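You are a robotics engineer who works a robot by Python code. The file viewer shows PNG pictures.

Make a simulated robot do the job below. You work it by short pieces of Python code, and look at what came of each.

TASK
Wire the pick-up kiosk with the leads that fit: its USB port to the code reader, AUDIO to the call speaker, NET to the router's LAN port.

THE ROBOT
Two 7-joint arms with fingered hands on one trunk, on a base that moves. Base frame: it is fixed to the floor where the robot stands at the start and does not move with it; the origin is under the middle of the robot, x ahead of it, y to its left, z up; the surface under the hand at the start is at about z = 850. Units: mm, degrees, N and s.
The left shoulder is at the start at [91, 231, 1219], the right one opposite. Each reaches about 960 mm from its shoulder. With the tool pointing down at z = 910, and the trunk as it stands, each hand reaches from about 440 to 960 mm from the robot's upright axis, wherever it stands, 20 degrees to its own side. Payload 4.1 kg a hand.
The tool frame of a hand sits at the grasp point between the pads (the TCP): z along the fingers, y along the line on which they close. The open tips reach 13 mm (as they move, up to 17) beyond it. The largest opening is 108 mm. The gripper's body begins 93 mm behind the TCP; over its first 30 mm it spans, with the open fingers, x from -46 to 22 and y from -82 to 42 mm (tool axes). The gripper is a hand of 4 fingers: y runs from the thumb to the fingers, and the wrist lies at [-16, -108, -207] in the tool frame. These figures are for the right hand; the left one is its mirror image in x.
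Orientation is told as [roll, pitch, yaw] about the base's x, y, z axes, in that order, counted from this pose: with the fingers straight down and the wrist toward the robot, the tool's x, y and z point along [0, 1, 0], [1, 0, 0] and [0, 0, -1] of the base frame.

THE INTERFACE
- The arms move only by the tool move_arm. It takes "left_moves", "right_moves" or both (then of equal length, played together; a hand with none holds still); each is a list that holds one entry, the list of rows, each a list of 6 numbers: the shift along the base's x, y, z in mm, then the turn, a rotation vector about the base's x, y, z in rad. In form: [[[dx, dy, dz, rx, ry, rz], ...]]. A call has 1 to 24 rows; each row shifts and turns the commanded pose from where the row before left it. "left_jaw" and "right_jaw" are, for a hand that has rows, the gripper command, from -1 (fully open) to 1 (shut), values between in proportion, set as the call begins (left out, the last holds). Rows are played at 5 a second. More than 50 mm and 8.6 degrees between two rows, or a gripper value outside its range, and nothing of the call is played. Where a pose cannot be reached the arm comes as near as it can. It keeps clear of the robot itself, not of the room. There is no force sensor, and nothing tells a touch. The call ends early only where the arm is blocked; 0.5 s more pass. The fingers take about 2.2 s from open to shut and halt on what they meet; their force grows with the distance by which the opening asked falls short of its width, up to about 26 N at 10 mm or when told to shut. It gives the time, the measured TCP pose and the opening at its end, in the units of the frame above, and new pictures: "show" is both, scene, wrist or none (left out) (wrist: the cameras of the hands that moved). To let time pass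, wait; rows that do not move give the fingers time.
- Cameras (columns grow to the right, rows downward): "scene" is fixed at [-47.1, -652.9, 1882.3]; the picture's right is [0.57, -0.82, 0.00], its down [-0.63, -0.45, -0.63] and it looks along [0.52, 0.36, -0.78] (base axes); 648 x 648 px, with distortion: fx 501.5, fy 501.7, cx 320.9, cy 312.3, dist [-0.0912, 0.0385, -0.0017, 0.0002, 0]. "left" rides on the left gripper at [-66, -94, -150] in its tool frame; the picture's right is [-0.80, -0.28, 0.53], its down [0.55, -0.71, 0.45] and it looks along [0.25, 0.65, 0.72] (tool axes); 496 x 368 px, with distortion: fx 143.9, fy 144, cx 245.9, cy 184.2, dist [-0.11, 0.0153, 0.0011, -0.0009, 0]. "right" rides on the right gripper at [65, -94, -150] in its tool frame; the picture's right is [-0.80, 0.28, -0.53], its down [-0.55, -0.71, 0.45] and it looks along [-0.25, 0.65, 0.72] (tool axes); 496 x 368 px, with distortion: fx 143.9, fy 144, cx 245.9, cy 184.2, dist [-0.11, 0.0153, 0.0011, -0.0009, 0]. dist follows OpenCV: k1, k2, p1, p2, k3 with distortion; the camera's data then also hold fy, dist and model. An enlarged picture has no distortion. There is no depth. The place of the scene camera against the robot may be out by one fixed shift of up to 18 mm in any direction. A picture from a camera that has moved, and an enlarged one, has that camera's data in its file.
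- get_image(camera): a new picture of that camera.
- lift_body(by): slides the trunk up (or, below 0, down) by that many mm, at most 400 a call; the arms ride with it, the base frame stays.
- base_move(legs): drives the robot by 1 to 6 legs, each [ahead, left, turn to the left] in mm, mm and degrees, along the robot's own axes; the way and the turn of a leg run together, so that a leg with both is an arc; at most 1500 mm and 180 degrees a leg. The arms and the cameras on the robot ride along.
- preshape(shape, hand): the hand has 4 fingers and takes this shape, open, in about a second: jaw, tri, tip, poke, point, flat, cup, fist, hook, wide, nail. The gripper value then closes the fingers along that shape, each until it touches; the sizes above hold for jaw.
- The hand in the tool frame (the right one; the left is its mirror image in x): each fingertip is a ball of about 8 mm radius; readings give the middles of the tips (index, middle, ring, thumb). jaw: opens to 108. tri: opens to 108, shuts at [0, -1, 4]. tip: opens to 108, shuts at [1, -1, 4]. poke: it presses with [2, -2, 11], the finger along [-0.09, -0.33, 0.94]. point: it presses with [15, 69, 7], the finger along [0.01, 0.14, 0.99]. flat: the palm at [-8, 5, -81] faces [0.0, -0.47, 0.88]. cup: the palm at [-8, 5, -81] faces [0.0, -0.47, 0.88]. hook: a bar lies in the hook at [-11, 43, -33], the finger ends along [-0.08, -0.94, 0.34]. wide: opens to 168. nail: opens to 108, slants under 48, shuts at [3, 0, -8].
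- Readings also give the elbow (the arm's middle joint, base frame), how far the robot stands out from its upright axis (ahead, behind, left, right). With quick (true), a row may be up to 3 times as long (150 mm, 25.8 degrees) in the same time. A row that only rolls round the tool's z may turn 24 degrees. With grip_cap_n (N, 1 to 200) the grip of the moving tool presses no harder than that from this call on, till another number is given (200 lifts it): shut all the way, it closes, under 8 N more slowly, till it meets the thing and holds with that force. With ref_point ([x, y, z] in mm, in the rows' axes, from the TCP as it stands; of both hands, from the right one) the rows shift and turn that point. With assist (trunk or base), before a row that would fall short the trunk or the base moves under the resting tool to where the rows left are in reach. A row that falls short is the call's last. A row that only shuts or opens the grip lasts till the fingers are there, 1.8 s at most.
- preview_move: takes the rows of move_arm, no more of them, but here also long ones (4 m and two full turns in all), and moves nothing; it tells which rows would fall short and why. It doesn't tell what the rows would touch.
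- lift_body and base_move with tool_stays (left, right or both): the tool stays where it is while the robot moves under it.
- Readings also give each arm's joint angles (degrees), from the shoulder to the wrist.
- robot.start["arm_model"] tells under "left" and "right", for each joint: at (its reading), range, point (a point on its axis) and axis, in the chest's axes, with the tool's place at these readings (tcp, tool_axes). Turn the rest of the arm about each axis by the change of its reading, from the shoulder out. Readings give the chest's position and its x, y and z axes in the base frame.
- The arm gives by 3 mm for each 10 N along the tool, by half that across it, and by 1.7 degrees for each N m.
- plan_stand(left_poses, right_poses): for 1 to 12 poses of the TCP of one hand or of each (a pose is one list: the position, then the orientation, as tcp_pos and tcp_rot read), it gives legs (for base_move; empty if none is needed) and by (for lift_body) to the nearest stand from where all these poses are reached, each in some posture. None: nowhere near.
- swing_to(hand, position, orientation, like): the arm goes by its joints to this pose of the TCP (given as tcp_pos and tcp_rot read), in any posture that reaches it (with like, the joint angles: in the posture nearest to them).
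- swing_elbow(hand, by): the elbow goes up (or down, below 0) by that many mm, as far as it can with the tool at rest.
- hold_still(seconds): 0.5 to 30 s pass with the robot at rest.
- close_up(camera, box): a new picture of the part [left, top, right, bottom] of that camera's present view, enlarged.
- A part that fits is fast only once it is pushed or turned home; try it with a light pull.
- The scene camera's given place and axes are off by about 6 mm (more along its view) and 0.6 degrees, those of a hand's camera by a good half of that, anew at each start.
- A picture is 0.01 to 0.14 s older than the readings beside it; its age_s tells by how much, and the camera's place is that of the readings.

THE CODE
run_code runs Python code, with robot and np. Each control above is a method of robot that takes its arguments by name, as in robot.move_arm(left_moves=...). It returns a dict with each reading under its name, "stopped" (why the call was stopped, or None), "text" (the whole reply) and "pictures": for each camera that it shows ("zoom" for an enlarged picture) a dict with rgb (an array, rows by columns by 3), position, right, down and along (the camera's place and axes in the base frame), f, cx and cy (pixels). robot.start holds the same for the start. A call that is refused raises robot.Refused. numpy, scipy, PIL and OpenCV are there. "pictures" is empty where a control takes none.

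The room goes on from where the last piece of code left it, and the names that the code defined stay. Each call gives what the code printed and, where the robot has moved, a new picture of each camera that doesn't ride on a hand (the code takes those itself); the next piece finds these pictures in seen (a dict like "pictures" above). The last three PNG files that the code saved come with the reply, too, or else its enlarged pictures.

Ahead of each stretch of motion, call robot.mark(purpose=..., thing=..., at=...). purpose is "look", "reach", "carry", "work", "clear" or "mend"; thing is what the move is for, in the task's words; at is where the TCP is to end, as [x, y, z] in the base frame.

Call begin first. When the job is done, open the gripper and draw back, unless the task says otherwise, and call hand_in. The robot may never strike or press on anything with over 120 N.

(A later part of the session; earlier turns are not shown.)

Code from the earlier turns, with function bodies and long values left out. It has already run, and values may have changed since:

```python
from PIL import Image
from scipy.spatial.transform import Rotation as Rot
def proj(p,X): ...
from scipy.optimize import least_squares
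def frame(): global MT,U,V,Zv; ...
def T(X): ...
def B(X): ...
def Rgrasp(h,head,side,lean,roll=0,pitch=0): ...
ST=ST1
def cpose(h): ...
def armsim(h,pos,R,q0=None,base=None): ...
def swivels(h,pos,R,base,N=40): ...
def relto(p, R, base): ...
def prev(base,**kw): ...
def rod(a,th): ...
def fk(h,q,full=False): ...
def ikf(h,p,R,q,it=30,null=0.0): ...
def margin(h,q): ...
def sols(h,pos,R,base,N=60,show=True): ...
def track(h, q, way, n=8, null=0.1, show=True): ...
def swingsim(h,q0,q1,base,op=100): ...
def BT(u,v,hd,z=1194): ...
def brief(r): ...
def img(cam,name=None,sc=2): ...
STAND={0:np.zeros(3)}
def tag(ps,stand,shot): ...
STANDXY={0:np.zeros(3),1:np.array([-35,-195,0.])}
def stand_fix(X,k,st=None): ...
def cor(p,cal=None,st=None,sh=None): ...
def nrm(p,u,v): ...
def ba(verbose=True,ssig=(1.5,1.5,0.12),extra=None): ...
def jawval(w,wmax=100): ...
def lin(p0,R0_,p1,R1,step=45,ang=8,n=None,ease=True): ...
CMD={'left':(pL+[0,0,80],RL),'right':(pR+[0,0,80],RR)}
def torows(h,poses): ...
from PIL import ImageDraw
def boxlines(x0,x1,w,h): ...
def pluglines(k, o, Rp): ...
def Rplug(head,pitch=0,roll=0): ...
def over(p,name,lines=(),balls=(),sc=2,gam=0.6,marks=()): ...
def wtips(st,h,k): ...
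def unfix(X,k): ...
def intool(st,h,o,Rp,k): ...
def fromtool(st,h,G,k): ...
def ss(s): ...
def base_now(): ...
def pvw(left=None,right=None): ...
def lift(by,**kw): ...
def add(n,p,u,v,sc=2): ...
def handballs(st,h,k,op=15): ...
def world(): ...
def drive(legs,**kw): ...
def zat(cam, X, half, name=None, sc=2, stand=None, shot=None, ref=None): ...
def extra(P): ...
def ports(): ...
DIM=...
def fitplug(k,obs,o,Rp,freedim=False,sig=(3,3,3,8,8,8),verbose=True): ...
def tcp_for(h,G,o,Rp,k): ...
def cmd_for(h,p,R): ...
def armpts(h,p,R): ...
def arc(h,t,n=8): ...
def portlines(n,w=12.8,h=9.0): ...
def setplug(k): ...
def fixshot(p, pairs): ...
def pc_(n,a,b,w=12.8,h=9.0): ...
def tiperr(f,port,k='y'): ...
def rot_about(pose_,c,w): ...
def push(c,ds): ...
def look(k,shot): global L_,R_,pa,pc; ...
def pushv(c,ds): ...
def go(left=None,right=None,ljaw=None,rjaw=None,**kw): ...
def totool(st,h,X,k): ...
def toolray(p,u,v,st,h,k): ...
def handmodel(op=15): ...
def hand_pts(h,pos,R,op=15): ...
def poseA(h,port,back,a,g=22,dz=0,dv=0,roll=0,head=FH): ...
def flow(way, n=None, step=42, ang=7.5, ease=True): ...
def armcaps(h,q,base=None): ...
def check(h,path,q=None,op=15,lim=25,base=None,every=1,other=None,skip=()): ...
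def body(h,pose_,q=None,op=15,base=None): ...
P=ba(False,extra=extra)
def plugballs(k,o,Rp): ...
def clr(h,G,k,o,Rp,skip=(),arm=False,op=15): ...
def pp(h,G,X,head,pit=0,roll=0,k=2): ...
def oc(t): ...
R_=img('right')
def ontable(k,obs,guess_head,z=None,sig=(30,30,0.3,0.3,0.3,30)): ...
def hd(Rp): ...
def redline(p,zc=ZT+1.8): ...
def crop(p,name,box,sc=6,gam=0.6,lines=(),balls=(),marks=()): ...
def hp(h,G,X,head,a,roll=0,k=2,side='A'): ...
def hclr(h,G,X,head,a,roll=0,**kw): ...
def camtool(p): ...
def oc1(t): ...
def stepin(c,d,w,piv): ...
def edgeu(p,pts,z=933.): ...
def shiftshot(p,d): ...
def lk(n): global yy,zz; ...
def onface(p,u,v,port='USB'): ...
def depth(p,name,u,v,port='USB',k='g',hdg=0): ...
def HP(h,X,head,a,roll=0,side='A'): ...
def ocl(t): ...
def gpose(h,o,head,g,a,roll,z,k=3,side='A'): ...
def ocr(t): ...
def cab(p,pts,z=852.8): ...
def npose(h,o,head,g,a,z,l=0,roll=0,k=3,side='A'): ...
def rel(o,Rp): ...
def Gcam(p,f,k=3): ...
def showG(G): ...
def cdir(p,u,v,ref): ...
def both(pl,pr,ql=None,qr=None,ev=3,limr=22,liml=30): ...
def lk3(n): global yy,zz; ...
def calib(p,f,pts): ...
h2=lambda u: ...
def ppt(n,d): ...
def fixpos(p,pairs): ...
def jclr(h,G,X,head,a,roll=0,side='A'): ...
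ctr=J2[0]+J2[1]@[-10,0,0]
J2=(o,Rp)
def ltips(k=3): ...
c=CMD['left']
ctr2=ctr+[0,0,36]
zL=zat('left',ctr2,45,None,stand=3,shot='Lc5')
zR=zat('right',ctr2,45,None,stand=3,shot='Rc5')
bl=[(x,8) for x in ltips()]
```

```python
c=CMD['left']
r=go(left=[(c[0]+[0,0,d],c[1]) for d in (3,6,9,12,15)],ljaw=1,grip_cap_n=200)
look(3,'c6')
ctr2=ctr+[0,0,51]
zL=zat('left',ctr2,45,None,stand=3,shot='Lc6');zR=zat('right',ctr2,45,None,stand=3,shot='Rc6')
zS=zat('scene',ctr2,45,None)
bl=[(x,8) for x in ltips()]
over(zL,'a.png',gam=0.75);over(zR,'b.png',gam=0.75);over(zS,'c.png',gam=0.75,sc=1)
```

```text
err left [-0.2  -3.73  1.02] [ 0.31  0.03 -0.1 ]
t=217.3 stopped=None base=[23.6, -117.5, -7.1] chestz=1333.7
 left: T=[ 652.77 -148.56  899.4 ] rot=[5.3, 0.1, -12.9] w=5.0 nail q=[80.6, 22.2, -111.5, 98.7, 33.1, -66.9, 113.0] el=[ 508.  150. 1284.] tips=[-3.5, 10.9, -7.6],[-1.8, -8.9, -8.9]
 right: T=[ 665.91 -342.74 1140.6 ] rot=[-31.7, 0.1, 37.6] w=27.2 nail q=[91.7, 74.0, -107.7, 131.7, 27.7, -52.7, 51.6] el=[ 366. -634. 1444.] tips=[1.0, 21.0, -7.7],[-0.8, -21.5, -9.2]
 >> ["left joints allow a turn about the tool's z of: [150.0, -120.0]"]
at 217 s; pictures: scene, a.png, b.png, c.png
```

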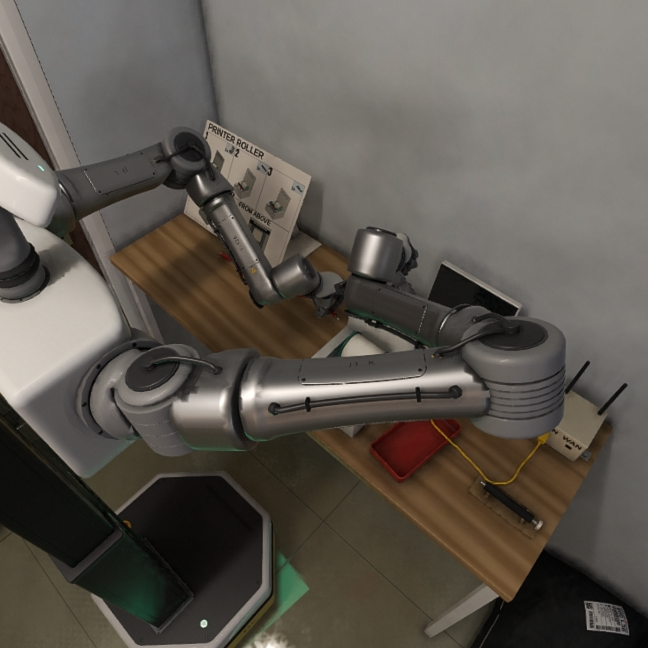

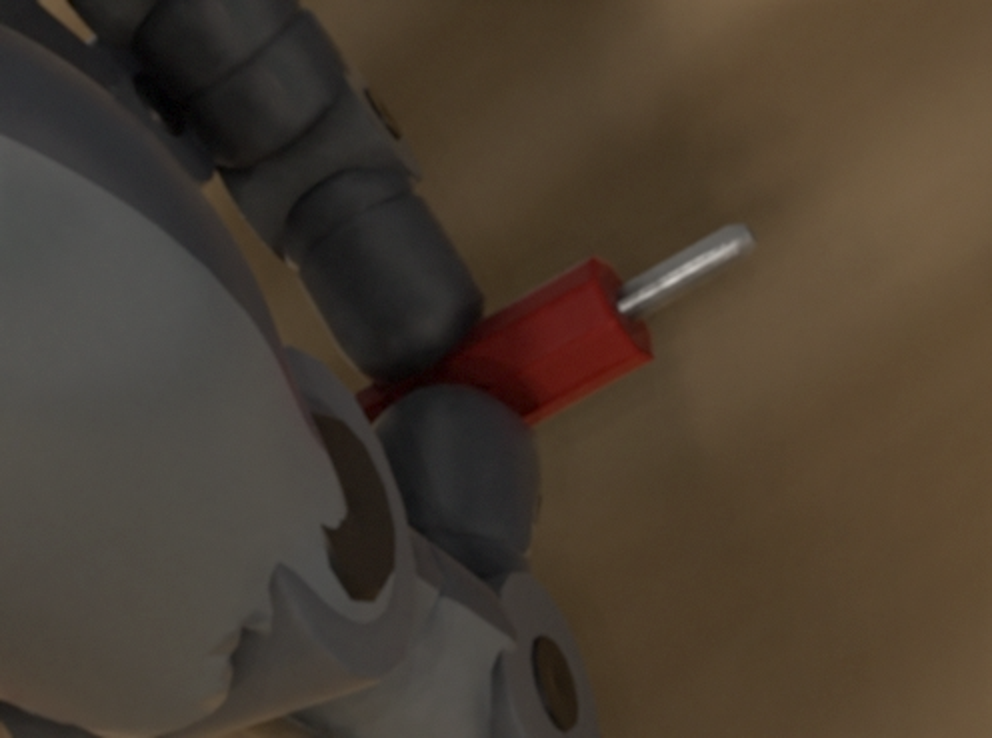

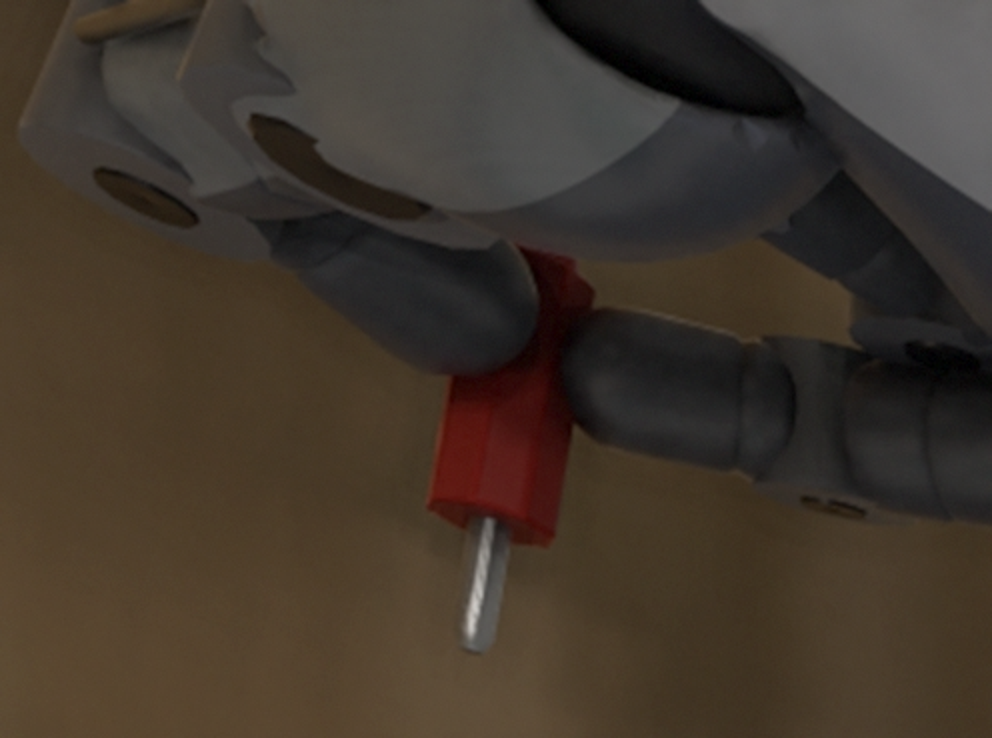

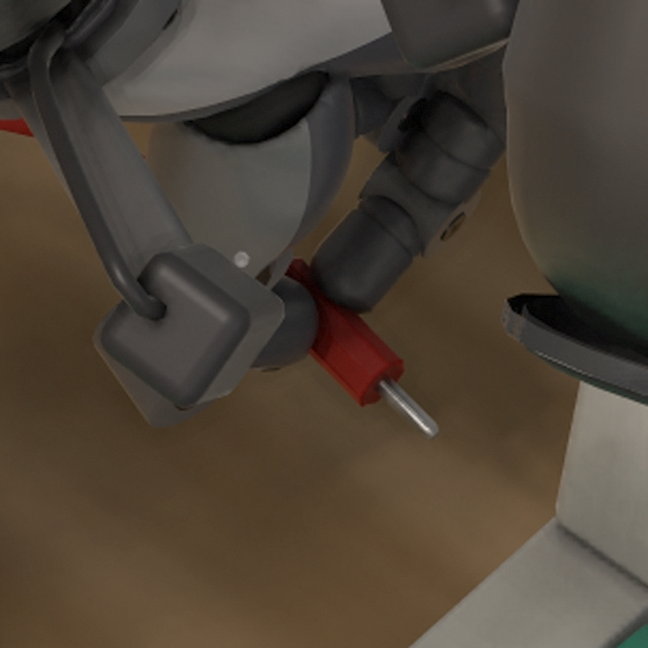

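```python
_ppt3=ppt
def ppt(n,d):
    if n=='tc': return np.array([12.25,0,0])
    return _ppt3(n,d)
def octl(o,Rp,ph=22.5,n=8,R=5.9):
    c=[np.array([0,R*np.cos(np.radians(ph+360/n*i)),R*np.sin(np.radians(ph+360/n*i))]) for i in range(n)]
    L=[(c[i],c[i-1]) for i in range(n)]+[(c[i],c[i]+[-28,0,0]) for i in range(n)]+[(np.zeros(3),np.array([14.,0,0]))]
    return [(o+Rp@a,o+Rp@b) for a,b in L]
obs=[(zL,'tc',738,243),(zL,'f0',628,304),(zR,'tc',475,640),(zR,'f0',489,521),(zS,'tc',431,428),(zS,'f0',384,386)]
fj=fitplug('r',obs,J2[0]+[0,0,50],J2[1],sig=(5,5,5,0.3,10,10))
GJ=Gcam(zL,fj);showG(GJ)
showG(intool(ST,'left',fj[0],fj[1],3))
over(zL,'a.png',gam=0.75,lines=octl(*fj[:2]));over(zR,'b.png',gam=0.75,lines=octl(*fj[:2]));over(zS,'c.png',gam=0.75,sc=1.5,lines=octl(*fj[:2]))
print('tips in plug frame',((ltips()-fj[0])@fj[1]).round(1))
```

```text
plug at [ 650.77 -171.19  900.98] roll,pitch(up),head [  0.02  -5.49 -95.27] delta [ 2.03  1.52 -5.25  0.    5.49  0.34] dims [28.  11.  11.  12.   3.5  3.5 10. ] 
 res [1.4 0.8 0.7 0.2 1.3 1.5]
G [-23.1  -0.8  -3.5] a0 -0.1 yaw 0.5 roll -0.2
G [-22.5   0.3  -3.7] a0 -0.2 yaw 0.4 roll -0.1
tips in plug frame [[-18.9  10.8   3.9]
 [-20.8  -9.    5.2]]
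at 217 s; pictures: a.png, b.png, c.png
```

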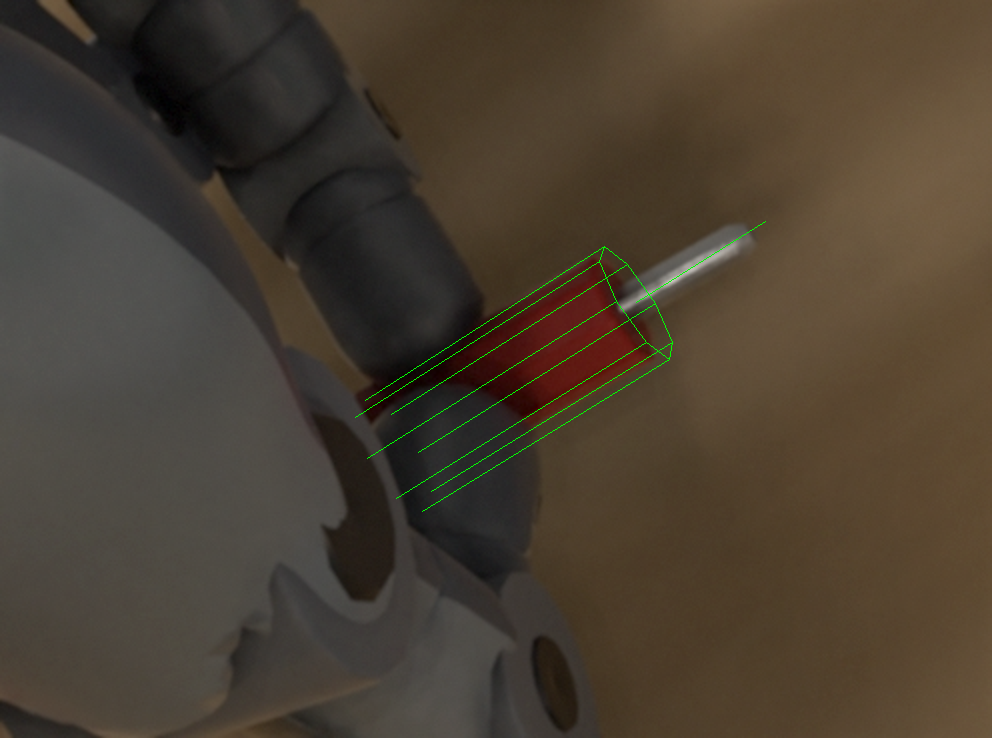

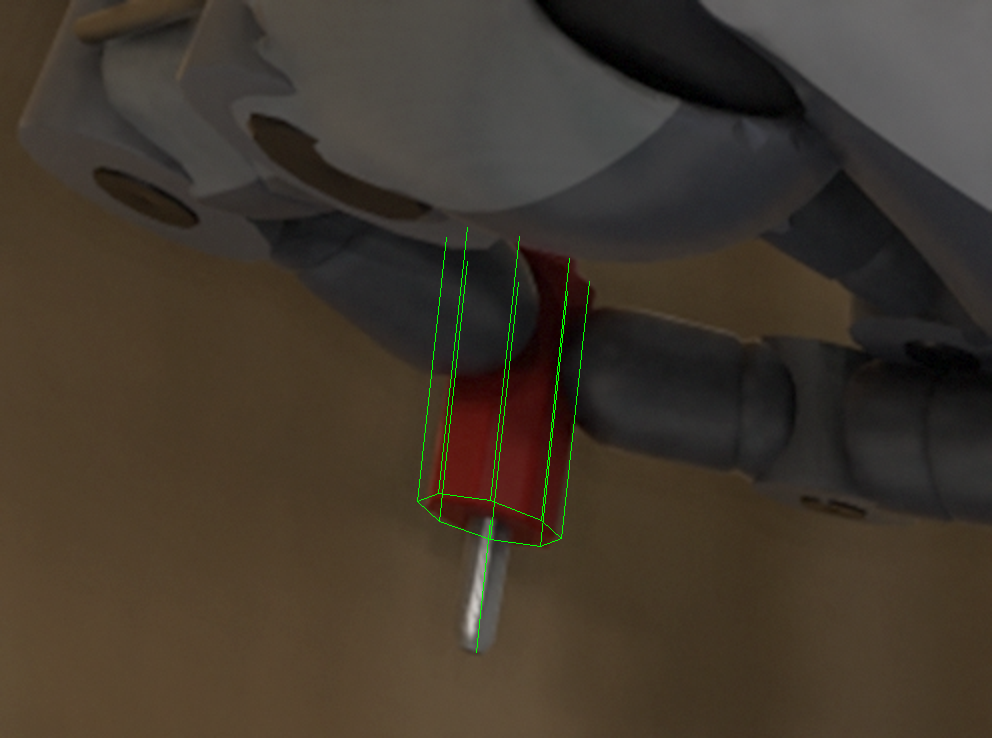

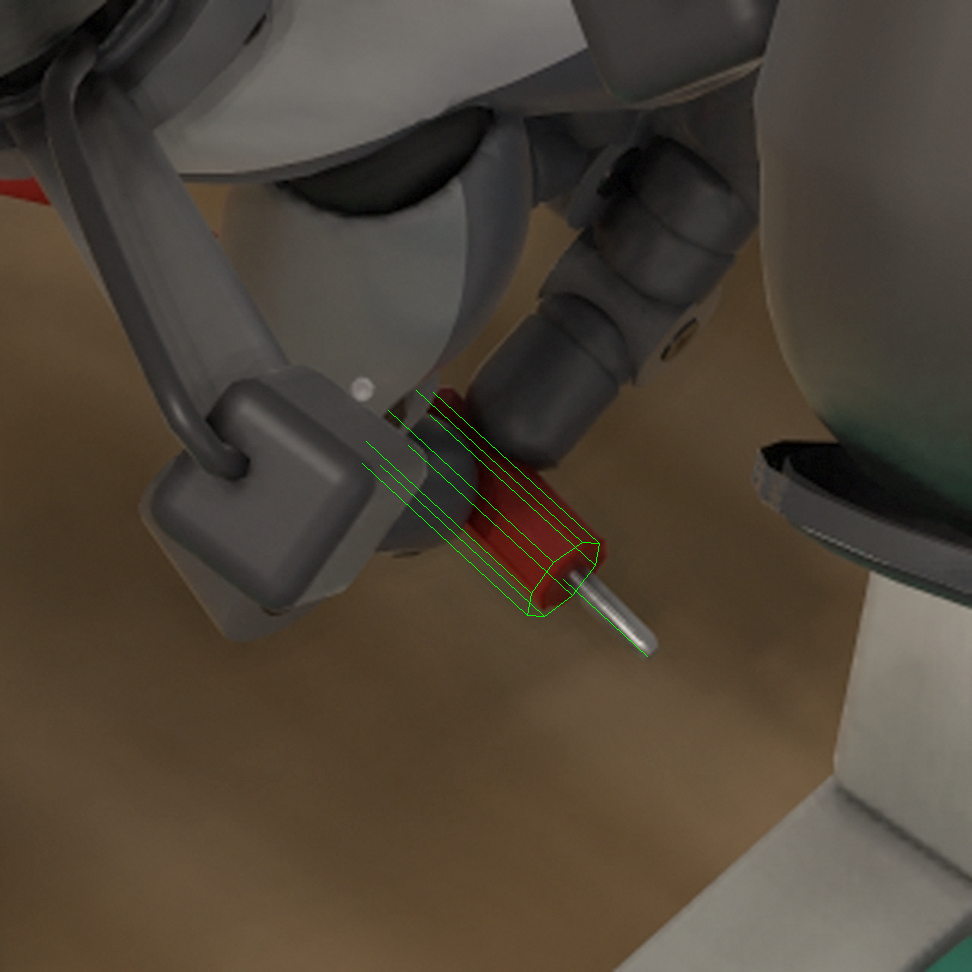

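```python
from scipy.spatial import ConvexHull
from scipy import ndimage as ndi
def redness(p):
    a=p['rgb'].astype(float);return (a[...,0]-1.0*a[...,1])/(a[...,0]+a[...,1]+8)
def prism(R,ph,L=28):
    return np.array([[x,R*np.cos(np.radians(ph+45*i)),R*np.sin(np.radians(ph+45*i))] for x in (0,-L) for i in range(8)])
def sdpoly(h,pts):
    E=ConvexHull(h).equations;return (pts@E[:,:2].T+E[:,2]).max(1)
def edgepts(p,segs,n=8,w=7):
    # segs in 2x pixels (1x for scene): refine to the strongest step of colour across each segment
    s=1 if p['cam']=='scene' else 2;a=ndi.gaussian_filter(p['rgb'].astype(float),(0.6,0.6,0));out=[]
    ch=a[...,0]/(a.sum(2)+10)
    for (x0,y0,x1,y1) in segs:
        A=(np.array([x0,y0])+.5)/s-.5;B_=(np.array([x1,y1])+.5)/s-.5;d=(B_-A)/np.linalg.norm(B_-A);nn=np.array([-d[1],d[0]])
        for t in np.linspace(0,1,n):
            c=A+(B_-A)*t;ts=np.arange(-w/2,w/2+.01,0.1);X=c+ts[:,None]*nn
            prof=np.stack([np.mean([ndi.map_coordinates(a[...,k],[X[:,1]+j*d[1],X[:,0]+j*d[0]],order=3) for j in (-1,0,1)],0) for k in range(3)],1)
            g=np.linalg.norm(np.gradient(prof,axis=0),axis=1);g=g**3;out.append(c+nn*(ts@g/g.sum()))
    return np.array(out)
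def fitjack(views,o,Rp,R0=5.5,ph0=22.5,sig=(5,5,5,10,10),off=1.0,verbose=True,fixR=False):
    # views: (p, edge points (1x), [(name,u,v)])
    Q=[(cor(p),E,[(n,np.array([h2(u),h2(v)]) if p['cam']!='scene' else np.array([u,v])) for n,u,v in pts]) for p,E,pts in views]
    def un(x): return o+Rp@x[:3],Rp@Rot.from_rotvec(np.radians([0,x[3],x[4]])).as_matrix()
    def f(x):
        oo,R=un(x);res=[x[:5]/sig,[(x[5])/30,x[6]/(0.02 if fixR else 0.4)]]
        for i,(q,E,pts) in enumerate(Q):
            mm=np.linalg.norm(oo-q['position'])/q['f'];dz=x[7+2*i:9+2*i];of=off[i] if np.ndim(off) else off;res.append(dz/of)
            if len(E): res.append(sdpoly(proj(q,oo+prism(R0+x[6],ph0+x[5])@R.T)+dz/mm,E)*mm/0.2)
            for n,uv in pts: res.append((proj(q,oo+R@ppt(n,DIM['r']))[0]+dz/mm-uv)*mm/0.15)
        return np.concatenate(res)
    s=least_squares(f,np.zeros(7+2*len(Q)),loss='soft_l1',diff_step=None,x_scale=1.0);x=s.x;oo,R=un(x)
    e=Rot.from_matrix(MT.T@R).as_euler('xyz',degrees=True)
    if verbose: print('jack at',T(oo),'pitch(up) %.1f head %.1f'%(-e[1],e[2]),'ph %.1f R %.2f'%(ph0+x[5],R0+x[6]),'offs',x[7:].round(2),'rms',np.sqrt(np.mean(s.fun**2)).round(2))
    return oo,R,ph0+x[5],R0+x[6],x[7:].reshape(-1,2)
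def showjack(views,fit,names=('a.png','b.png','c.png'),gam=0.75):
    for i,((p,E,pts),nm) in enumerate(zip(views,names)):
        q=cor(p);dz=fit[4][i];o2=fit[0]+q['right']*dz[0]+q['down']*dz[1];sc=1.5 if p['cam']=='scene' else 2
        over(p,nm,gam=gam,sc=sc,lines=octl(o2,fit[1],fit[2],8,fit[3]));im=Image.open(nm);d=ImageDraw.Draw(im)
        for x,y in (E+.5)*sc-.5: d.ellipse([x-1.5,y-1.5,x+1.5,y+1.5],fill=(255,255,0))
        im.save(nm)
vs=[(zL,edgepts(zL,[(495,313,585,262),(545,418,645,363)]),[('tc',738,243),('f0',628,304)]),
    (zR,edgepts(zR,[(447,390,432,495),(570,440,555,535)]),[('tc',475,640),('f0',489,521)]),
    (zS,edgepts(zS,[(318,356,358,399),(365,320,398,355)],w=6),[('tc',431,428),('f0',384,386)])]
fj=fitjack(vs,fj[0],fj[1],off=[1,1,2]);showjack(vs,fj)
q=cor(zL);oL=fj[0]+q['right']*fj[4][0][0]+q['down']*fj[4][0][1]
GJ=Gcam(zL,(oL,fj[1]));showG(GJ)
```

```text
jack at [ 649.57 -172.02  903.67] pitch(up) -7.4 head -97.3 ph 29.9 R 5.17 offs [-0.71  0.76  0.17  0.73  1.57  0.15] rms 1.04
G [-22.8  -2.3  -6.3] a0 -2.0 yaw -1.5 roll -0.1
at 217 s; pictures: a.png, b.png, c.png
```

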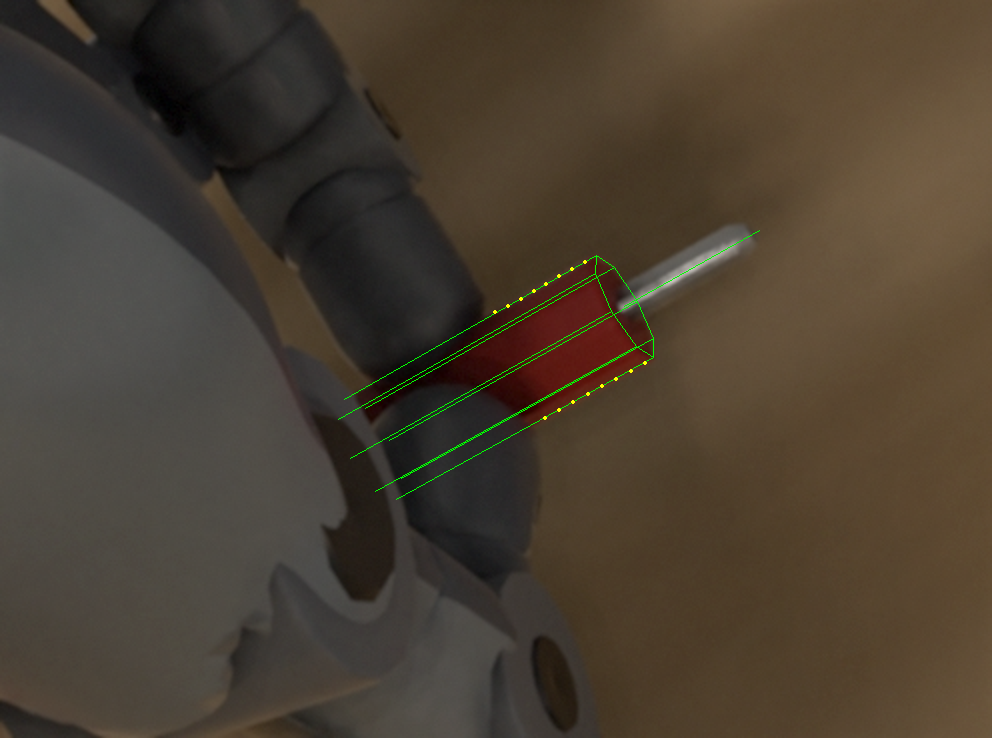

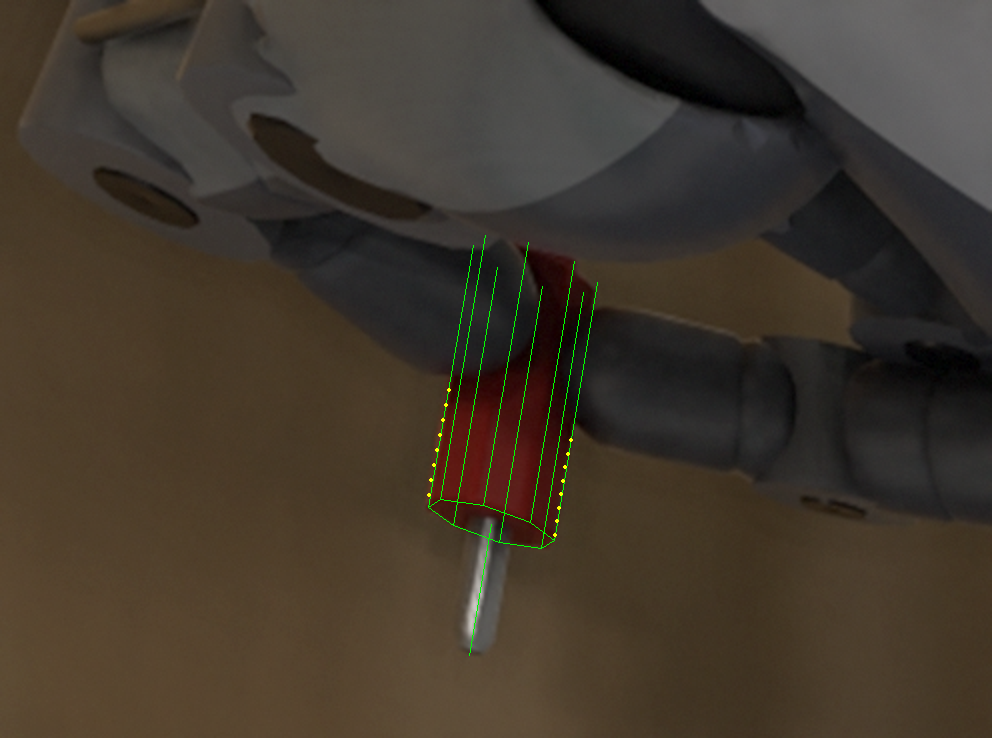

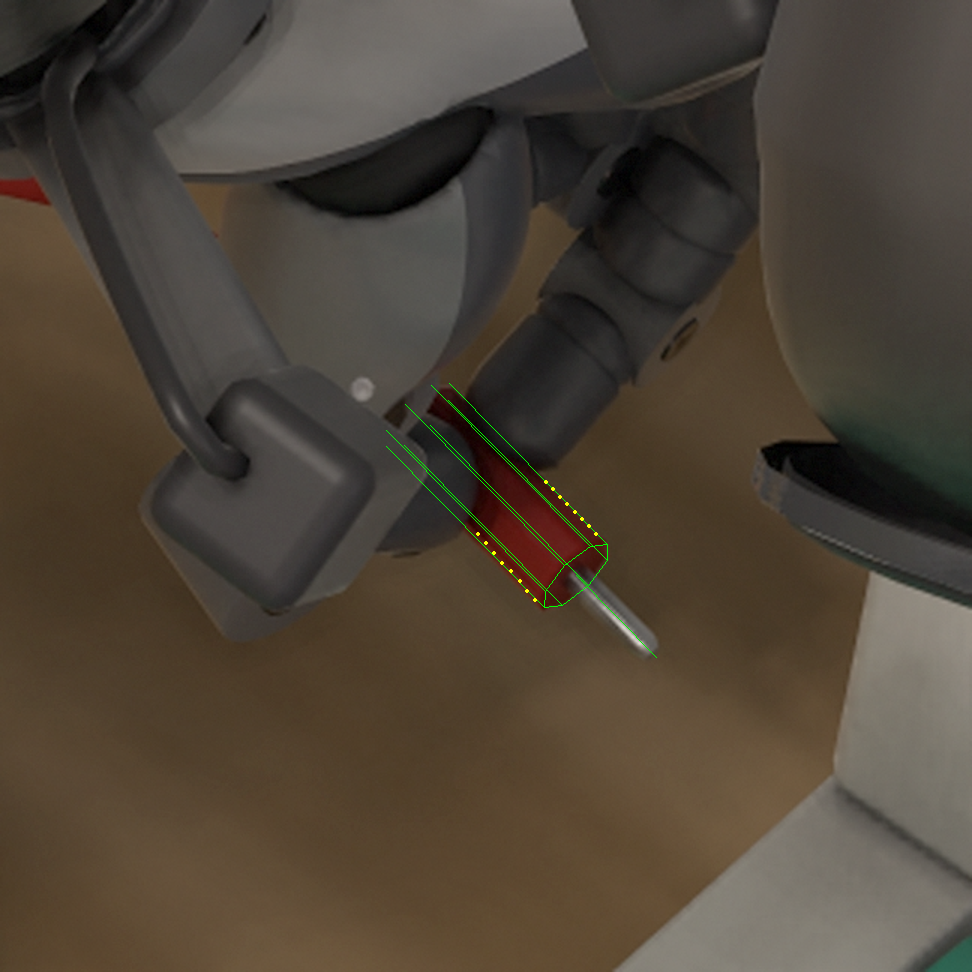

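```python
GJ=(np.array([-22.8,-1.3,-5.0]),GJ[1])
print(T(P['AUD']))
A_=T(P['AUD'])
for back in (17,8,0):
    print('back',back)
    for a in (-2,0,2,4,6):
        for roll in (4,7,10,13):
            print('  a',a,'roll',roll,jclr('left',GJ,A_+[-back,0,0],0,a,roll))
```

```text
[ 724.21 -438.    889.84]
back 17
  a -2 roll 4 {'prn:ring': 4.7, 'lid:ring': -5.1, 'lid:palm': -1.2, 'lid:mid': 10.9}
  a -2 roll 7 {'prn:ring': 6.0, 'lid:ring': -0.6, 'lid:palm': 3.7, 'lid:mid': 11.3}
  a -2 roll 10 {'prn:ring': 7.5, 'lid:ring': 4.0, 'lid:palm': 8.6, 'lid:mid': 12.6, 'spk:cam': 10.3}
  a -2 roll 13 {'prn:ring': 9.1, 'lid:ring': 7.6, 'lid:palm': 13.5, 'netplug:thP': 13.8, 'spk:cam': 1.3, 'spk:camarm': 10.9}
  a 0 roll 4 {'prn:ring': 5.9, 'lid:ring': -3.8, 'lid:palm': -0.2, 'lid:mid': 13.5}
  a 0 roll 7 {'prn:ring': 7.2, 'lid:ring': 0.3, 'lid:palm': 4.4, 'lid:mid': 13.9}
  a 0 roll 10 {'prn:ring': 8.8, 'lid:ring': 4.8, 'lid:palm': 9.3, 'spk:cam': 9.3}
  a 0 roll 13 {'prn:ring': 10.6, 'lid:ring': 8.7, 'spk:cam': 0.3, 'spk:camarm': 9.8}
  a 2 roll 4 {'prn:ring': 7.2, 'lid:ring': -1.7, 'lid:palm': 1.2}
  a 2 roll 7 {'prn:ring': 8.7, 'lid:ring': 1.7, 'lid:palm': 5.6}
  a 2 roll 10 {'prn:ring': 10.4, 'lid:ring': 6.0, 'lid:palm': 10.4, 'spk:cam': 8.3}
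  a 2 roll 13 {'prn:ring': 12.2, 'lid:ring': 9.9, 'spk:cam': -0.8, 'spk:camarm': 8.5}
  a 4 roll 4 {'prn:ring': 8.8, 'lid:ring': 0.7, 'lid:palm': 3.1}
  a 4 roll 7 {'prn:ring': 10.3, 'lid:ring': 3.6, 'lid:palm': 7.2}
  a 4 roll 10 {'prn:ring': 12.0, 'lid:ring': 7.5, 'lid:palm': 11.8, 'spk:cam': 6.9}
  a 4 roll 13 {'prn:ring': 13.9, 'lid:ring': 11.1, 'spk:cam': -1.9, 'spk:camarm': 7.0}
  a 6 roll 4 {'prn:ring': 10.5, 'lid:ring': 3.3, 'lid:palm': 5.3}
  a 6 roll 7 {'prn:ring': 12.1, 'lid:ring': 5.8, 'lid:palm': 9.1}
  a 6 roll 10 {'prn:ring': 13.8, 'lid:ring': 9.3, 'lid:palm': 13.4, 'spk:cam': 5.3}
  a 6 roll 13 {'lid:ring': 12.3, 'spk:cam': -3.3, 'spk:camarm': 5.4, 'spk:wrist': 11.2}
back 8
  a -2 roll 4 {'prn:ring': 12.6, 'lid:ring': 1.1, 'lid:palm': 2.9}
  a -2 roll 7 {'prn:ring': 13.4, 'lid:ring': 3.6, 'lid:palm': 6.7}
  a -2 roll 10 {'lid:ring': 7.1, 'lid:palm': 11.0, 'spk:cam': 10.3}
  a -2 roll 13 {'lid:ring': 11.1, 'netplug:thP': 13.7, 'spk:cam': 1.3, 'spk:camarm': 10.9}
  a 0 roll 4 {'prn:ring': 13.8, 'lid:ring': 3.5, 'lid:palm': 5.0}
  a 0 roll 7 {'lid:ring': 5.7, 'lid:palm': 8.5}
  a 0 roll 10 {'lid:ring': 8.9, 'lid:palm': 12.6, 'spk:cam': 9.3}
  a 0 roll 13 {'lid:ring': 12.8, 'netplug:thP': 14.0, 'spk:cam': 0.3, 'spk:camarm': 9.8}
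  a 2 roll 4 {'lid:ring': 6.1, 'lid:palm': 7.3, 'kiosk:idxK': 13.8}
  a 2 roll 7 {'lid:ring': 8.1, 'lid:palm': 10.6}
  a 2 roll 10 {'lid:ring': 11.0, 'spk:cam': 8.3}
  a 2 roll 13 {'spk:cam': -0.8, 'spk:camarm': 8.5, 'spk:wrist': 12.2}
  a 4 roll 4 {'lid:ring': 8.9, 'lid:palm': 9.9, 'kiosk:idxK': 12.3}
  a 4 roll 7 {'lid:ring': 10.6, 'lid:palm': 12.9, 'kiosk:thB': 13.9, 'kiosk:idxK': 12.6}
  a 4 roll 10 {'lid:ring': 13.3, 'kiosk:thB': 13.4, 'kiosk:idxK': 13.0, 'spk:cam': 6.9}
  a 4 roll 13 {'kiosk:thB': 12.7, 'kiosk:idxK': 13.1, 'spk:cam': -1.9, 'spk:camarm': 7.0, 'spk:wrist': 9.0}
  a 6 roll 4 {'lid:ring': 11.7, 'lid:palm': 12.6, 'kiosk:thB': 12.9, 'kiosk:idxK': 10.8, 'kiosk:idxP': 13.8, 'kiosk:thP': 13.5}
  a 6 roll 7 {'lid:ring': 13.2, 'kiosk:thB': 12.2, 'kiosk:idxK': 11.2, 'kiosk:idxP': 13.8, 'kiosk:thP': 13.5}
  a 6 roll 10 {'kiosk:thB': 11.6, 'kiosk:idxK': 11.6, 'kiosk:idxP': 13.8, 'kiosk:thP': 13.5, 'spk:cam': 5.3, 'spk:wrist': 13.3}
  a 6 roll 13 {'kiosk:thB': 10.9, 'kiosk:idxK': 11.8, 'kiosk:idxP': 13.8, 'kiosk:thP': 13.5, 'spk:cam': -3.3, 'spk:camarm': 5.4, 'spk:wrist': 6.3}
back 0
  a -2 roll 4 {'lid:ring': 8.5, 'lid:palm': 8.9, 'kiosk:idx': 11.8, 'kiosk:thB': 11.7, 'kiosk:idxK': 8.8, 'kiosk:th': 13.0, 'kiosk:idxP': 10.2, 'kiosk:thP': 11.6}
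  a -2 roll 7 {'lid:ring': 10.0, 'lid:palm': 11.8, 'kiosk:idx': 11.8, 'kiosk:thB': 11.2, 'kiosk:idxK': 9.0, 'kiosk:th': 13.0, 'kiosk:idxP': 10.2, 'kiosk:thP': 11.6}
  a -2 roll 10 {'lid:ring': 12.5, 'kiosk:idx': 11.8, 'kiosk:thB': 10.8, 'kiosk:idxK': 9.1, 'kiosk:th': 13.0, 'kiosk:idxP': 10.2, 'kiosk:thP': 11.6, 'spk:cam': 10.3}
  a -2 roll 13 {'kiosk:idx': 11.8, 'kiosk:thB': 10.6, 'kiosk:idxK': 9.2, 'kiosk:th': 13.0, 'kiosk:idxP': 10.2, 'kiosk:thP': 11.6, 'netplug:thP': 13.7, 'spk:cam': 1.3, 'spk:camarm': 10.9, 'spk:wrist': 13.4}
  a 0 roll 4 {'lid:ring': 11.1, 'lid:palm': 11.4, 'kiosk:idx': 11.6, 'kiosk:thB': 10.1, 'kiosk:idxK': 7.3, 'kiosk:th': 12.6, 'kiosk:idxP': 9.1, 'kiosk:thP': 10.1}
  a 0 roll 7 {'lid:ring': 12.5, 'kiosk:idx': 11.6, 'kiosk:thB': 9.5, 'kiosk:idxK': 7.7, 'kiosk:th': 12.6, 'kiosk:idxP': 9.1, 'kiosk:thP': 10.1}
  a 0 roll 10 {'kiosk:idx': 11.6, 'kiosk:thB': 9.1, 'kiosk:idxK': 7.8, 'kiosk:th': 12.6, 'kiosk:idxP': 9.1, 'kiosk:thP': 10.1, 'spk:cam': 9.3}
  a 0 roll 13 {'kiosk:idx': 11.6, 'kiosk:thB': 8.7, 'kiosk:idxK': 7.9, 'kiosk:th': 12.6, 'kiosk:idxP': 9.1, 'kiosk:thP': 10.1, 'netplug:thP': 14.0, 'spk:cam': 0.3, 'spk:camarm': 9.8, 'spk:wrist': 10.2}
  a 2 roll 4 {'lid:ring': 13.7, 'kiosk:idx': 11.3, 'kiosk:thB': 8.7, 'kiosk:idxK': 5.9, 'kiosk:th': 12.2, 'kiosk:idxP': 8.0, 'kiosk:thP': 8.6}
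  a 2 roll 7 {'kiosk:idx': 11.3, 'kiosk:thB': 7.9, 'kiosk:idxK': 6.3, 'kiosk:th': 12.2, 'kiosk:idxP': 8.0, 'kiosk:thP': 8.6}
  a 2 roll 10 {'kiosk:idx': 11.3, 'kiosk:thB': 7.3, 'kiosk:idxK': 6.4, 'kiosk:th': 12.2, 'kiosk:idxP': 8.0, 'kiosk:thP': 8.6, 'spk:cam': 8.3, 'spk:wrist': 14.0}
  a 2 roll 13 {'kiosk:idx': 11.3, 'kiosk:thB': 6.9, 'kiosk:idxK': 6.6, 'kiosk:th': 12.2, 'kiosk:idxP': 8.0, 'kiosk:thP': 8.6, 'spk:cam': -0.8, 'spk:camarm': 8.5, 'spk:wrist': 7.3}
  a 4 roll 4 {'kiosk:idx': 11.1, 'kiosk:thB': 7.2, 'kiosk:idxK': 4.5, 'kiosk:th': 11.8, 'kiosk:idxP': 6.9, 'kiosk:thP': 7.0, 'screen:cam': 11.8}
  a 4 roll 7 {'kiosk:idx': 11.1, 'kiosk:thB': 6.4, 'kiosk:idxK': 4.9, 'kiosk:th': 11.8, 'kiosk:idxP': 6.9, 'kiosk:thP': 7.0, 'screen:cam': 12.8}
  a 4 roll 10 {'kiosk:idx': 11.1, 'kiosk:thB': 5.6, 'kiosk:idxK': 5.1, 'kiosk:th': 11.8, 'kiosk:idxP': 6.9, 'kiosk:thP': 7.0, 'spk:cam': 6.9, 'spk:wrist': 11.9}
  a 4 roll 13 {'kiosk:idx': 11.1, 'kiosk:thB': 5.1, 'kiosk:idxK': 5.3, 'kiosk:th': 11.8, 'kiosk:idxP': 6.9, 'kiosk:thP': 7.0, 'spk:cam': -1.9, 'spk:camarm': 7.0, 'spk:wrist': 4.9}
  a 6 roll 4 {'kiosk:idx': 10.7, 'kiosk:thB': 5.8, 'kiosk:idxK': 3.1, 'kiosk:th': 11.3, 'kiosk:idxP': 5.8, 'kiosk:thP': 5.5, 'screen:cam': 6.6}
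  a 6 roll 7 {'kiosk:idx': 10.7, 'kiosk:thB': 4.8, 'kiosk:idxK': 3.5, 'kiosk:th': 11.3, 'kiosk:idxP': 5.8, 'kiosk:thP': 5.5, 'screen:cam': 8.0}
  a 6 roll 10 {'kiosk:idx': 10.7, 'kiosk:thB': 4.0, 'kiosk:idxK': 3.7, 'kiosk:th': 11.3, 'kiosk:idxP': 5.8, 'kiosk:thP': 5.5, 'screen:cam': 11.3, 'spk:cam': 5.3, 'spk:wrist': 10.4}
  a 6 roll 13 {'kiosk:idx': 10.7, 'kiosk:thB': 3.3, 'kiosk:idxK': 4.0, 'kiosk:th': 11.3, 'kiosk:idxP': 5.8, 'kiosk:thP': 5.5, 'spk:cam': -3.3, 'spk:camarm': 5.4, 'spk:wrist': 3.0, 'spk:flange': 11.6}
at 217 s; pictures: none, as the robot has not moved
```

```python
print(ST['left_fingertips'])
b0=base_now();print(b0)
b1=(*B([38,-500,0])[:2],b0[2],b0[3])
qL=np.array(ST['left_joint angles'])
res=track('left',qL,[(*CMD['left'],b0),(*CMD['left'],tuple((np.array(b0)+b1)/2)),(*CMD['left'],b1)])
q1=res[-1][0]
def jp(X,head,a,roll,side='A',G=None):
    G=G or GJ;R=Rgrasp('left',head,side,-a,roll);return B(np.array(X,float))-R@G[0],R
print(T(CMD['left'][0]))
way=[CMD['left'],HP('left',(690,-150,975),-55,6),HP('left',(726,-160,1002),-3,9),HP('left',(742,-250,1005),0,9),HP('left',(738,-380,1005),0,8,3),HP('left',(722,-452,1000),0,6,5),jp(A_+[-22,-10,50],0,4,8),jp(A_+[-20,-4,10],0,3,9.5),jp(A_+[-18,0,0],0,3,9.5)]
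path=flow(way,n=30)
check('left',path,q=q1,base=b1,lim=16,op=15)
```

```text
[[-3.5, 10.9, -7.6], [8.7, -2.3, -63.5], [26.6, -3.7, -70.3], [-1.8, -8.9, -8.9]]
(23.6, -117.5, -7.1, 1333.7)
   left [ 58.  50. -93. 110.  19. -64.  91.] err 0.0 margin 34 [ 416.  154. 1226.]
   left [ 47.  70. -85. 107.  20. -44.  78.] err 0.0 margin 33 [ 315.   62. 1259.]
[ 652.97 -144.83  898.38]
0 [ 657. -145.  907.] q [ 47.  69. -83. 108.  21. -48.  80.] e 0.0 []
1 [ 661. -146.  917.] q [ 48.  69. -82. 109.  22. -52.  82.] e 0.0 []
2 [ 665. -146.  927.] q [ 48.  68. -81. 110.  24. -57.  84.] e 0.0 []
3 [ 669. -147.  938.] q [ 49.  67. -79. 110.  26. -62.  87.] e 0.0 []
4 [ 674. -147.  948.] q [ 50.  66. -78. 110.  28. -67.  89.] e 0.0 []
5 [ 679. -148.  958.] q [ 51.  65. -77. 110.  30. -72.  93.] e 0.0 []
6 [ 684. -149.  967.] q [ 53.  64. -77. 110.  32. -77.  96.] e 0.0 []
7 [ 689. -150.  973.] q [ 55.  62. -77. 109.  34. -81. 100.] e 0.0 ['lid:cam=15']
8 [ 693. -151.  978.] q [ 57.  61. -78. 107.  38. -85. 105.] e 0.0 ['lid:flange=15']
9 [ 698. -151.  983.] q [ 61.  59. -82. 105.  42. -88. 111.] e 0.0 ['lid:flange=13']
10 [ 703. -152.  987.] q [ 66.  58. -86. 103.  47. -89. 116.] e 0.0 ['lid:flange=15']
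11 [ 708. -152.  991.] q [ 71.  56. -91. 100.  54. -90. 122.] e 0.0 []
12 [ 713. -153.  994.] q [ 76.  54. -96.  97.  60. -90. 127.] e 0.0 []
13 [ 718. -154.  997.] q [  79.   52. -100.   93.   67.  -90.  132.] e 0.0 []
14 [ 722. -156. 1000.] q [  82.   49. -103.   89.   73.  -91.  135.] e 0.0 []
15 [ 725. -159. 1002.] q [  85.   46. -106.   84.   80.  -91.  139.] e 0.0 []
16 [ 730. -176. 1003.] q [  87.   43. -108.   81.   84.  -91.  140.] e 0.0 []
17 [ 738. -220. 1005.] q [  89.   37. -110.   77.   89.  -91.  142.] e 0.0 []
18 [ 743. -261. 1005.] q [  91.   32. -112.   73.   93.  -91.  144.] e 0.0 []
19 [ 744. -297. 1005.] q [  93.   27. -114.   70.   96.  -91.  145.] e 0.0 []
20 [ 742. -333. 1005.] q [  94.   22. -115.   67.   99.  -91.  146.] e 0.0 []
21 [ 739. -367. 1005.] q [  96.   17. -117.   64.  103.  -92.  147.] e 0.0 []
22 [ 736. -403. 1005.] q [  97.   11. -118.   60.  105.  -93.  148.] e 0.0 []
23 [ 730. -440. 1002.] q [  97.    6. -120.   55.  108.  -94.  148.] e 0.0 []
24 [ 718. -452.  998.] q [  99.    4. -121.   57.  109.  -93.  151.] e 0.0 []
25 [ 698. -451.  978.] q [  99.    4. -124.   63.  111.  -89.  156.] e 0.0 ['lid:ring=16']
26 [ 682. -448.  950.] q [  99.    2. -128.   66.  112.  -86.  160.] e 0.0 ['lid:ring=13']
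27 [ 679. -445.  926.] q [  96.    1. -128.   64.  110.  -86.  161.] e 0.0 ['lid:ring=10']
28 [ 681. -442.  903.] q [  92.    0. -127.   61.  106.  -87.  161.] e 0.0 ['lid:ring=9']
29 [ 683. -436.  886.] q [  88.    0. -125.   58.  101.  -89.  161.] e 0.0 ['prn:ring=10', 'lid:ring=6', 'spk:cam=9']
at 217 s; pictures: none, as the robot has not moved
```

```python
robot.mark(purpose='carry',thing='audio lead: jack for the kiosk AUDIO port (base moves right under the hand)',at=[float(x) for x in CMD['left'][0]])
r=drive([[0,-378,0]],tool_stays='left')
print(T([*r['robot x, y, heading'][:2],0]))
```

```text
err left [-1.2   6.62  0.12]
 err right [-1.43 -8.8   0.5 ]
t=226.1 stopped=None base=[-19.3, -483.9, -6.3] chestz=1334.9
 left: T=[ 651.76 -138.2   898.5 ] rot=[5.4, 0.1, -12.3] w=4.2 nail q=[72.2, 67.9, -120.0, 106.9, 7.9, -37.2, 106.7] el=[ 372.   51. 1342.] tips=[-3.5, 10.9, -7.6],[-1.8, -8.9, -8.9]
 right: T=[ 670.03 -708.91 1140.5 ] rot=[-31.9, 0.2, 38.2] w=27.2 nail q=[91.7, 74.1, -107.7, 131.7, 27.8, -52.5, 51.5] el=[  375. -1002.  1443.] tips=[1.0, 21.0, -7.7],[-0.8, -21.5, -9.2]
[  41.5 -482.5    0. ]
at 226 s; pictures: scene
```

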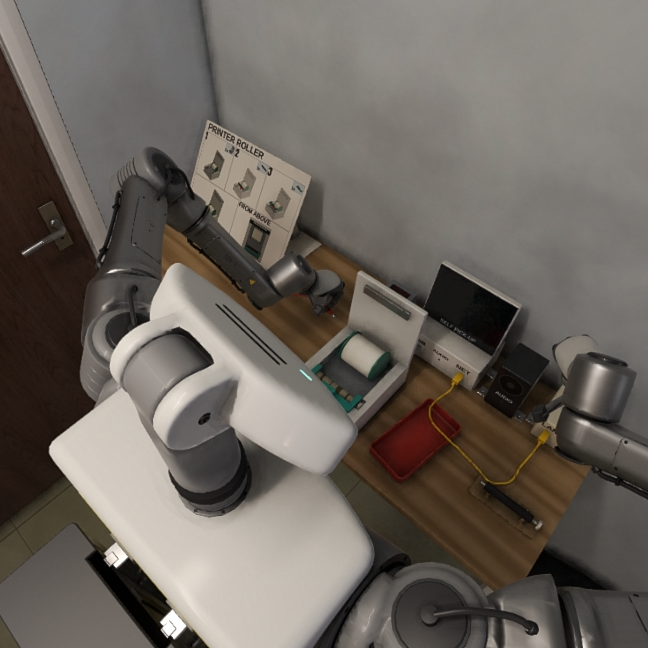

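```python
STANDXY[4]=np.array([*ST['robot x, y, heading'][:2],0.]);STAND[4]=np.zeros(3)
zL0=zL
look(4,'d0')
oj,Rj=fromtool(ST,'left',GJ,4);ctr2=oj+Rj@[-10,0,0]
zL=zat('left',ctr2,45,None,stand=4,shot='Ld0');zS=zat('scene',ctr2,45,None)
def jcam(p,G,k=4):
    t,R=camtool(p);t,Rz=stand_fix(t,k);R=Rz@R;return t+R@G[0],R@G[1]
GJ0=Gcam(zL0,(oL,fj[1]))
over(zL,'a.png',gam=0.75,lines=octl(*jcam(zL,GJ0),fj[2],8,fj[3]));over(zS,'c.png',gam=0.75,sc=1.5,lines=octl(*jcam(zL,GJ0),fj[2],8,fj[3]));over(R_,'b.png')
```

```text
at 226 s; pictures: a.png, c.png, b.png
```

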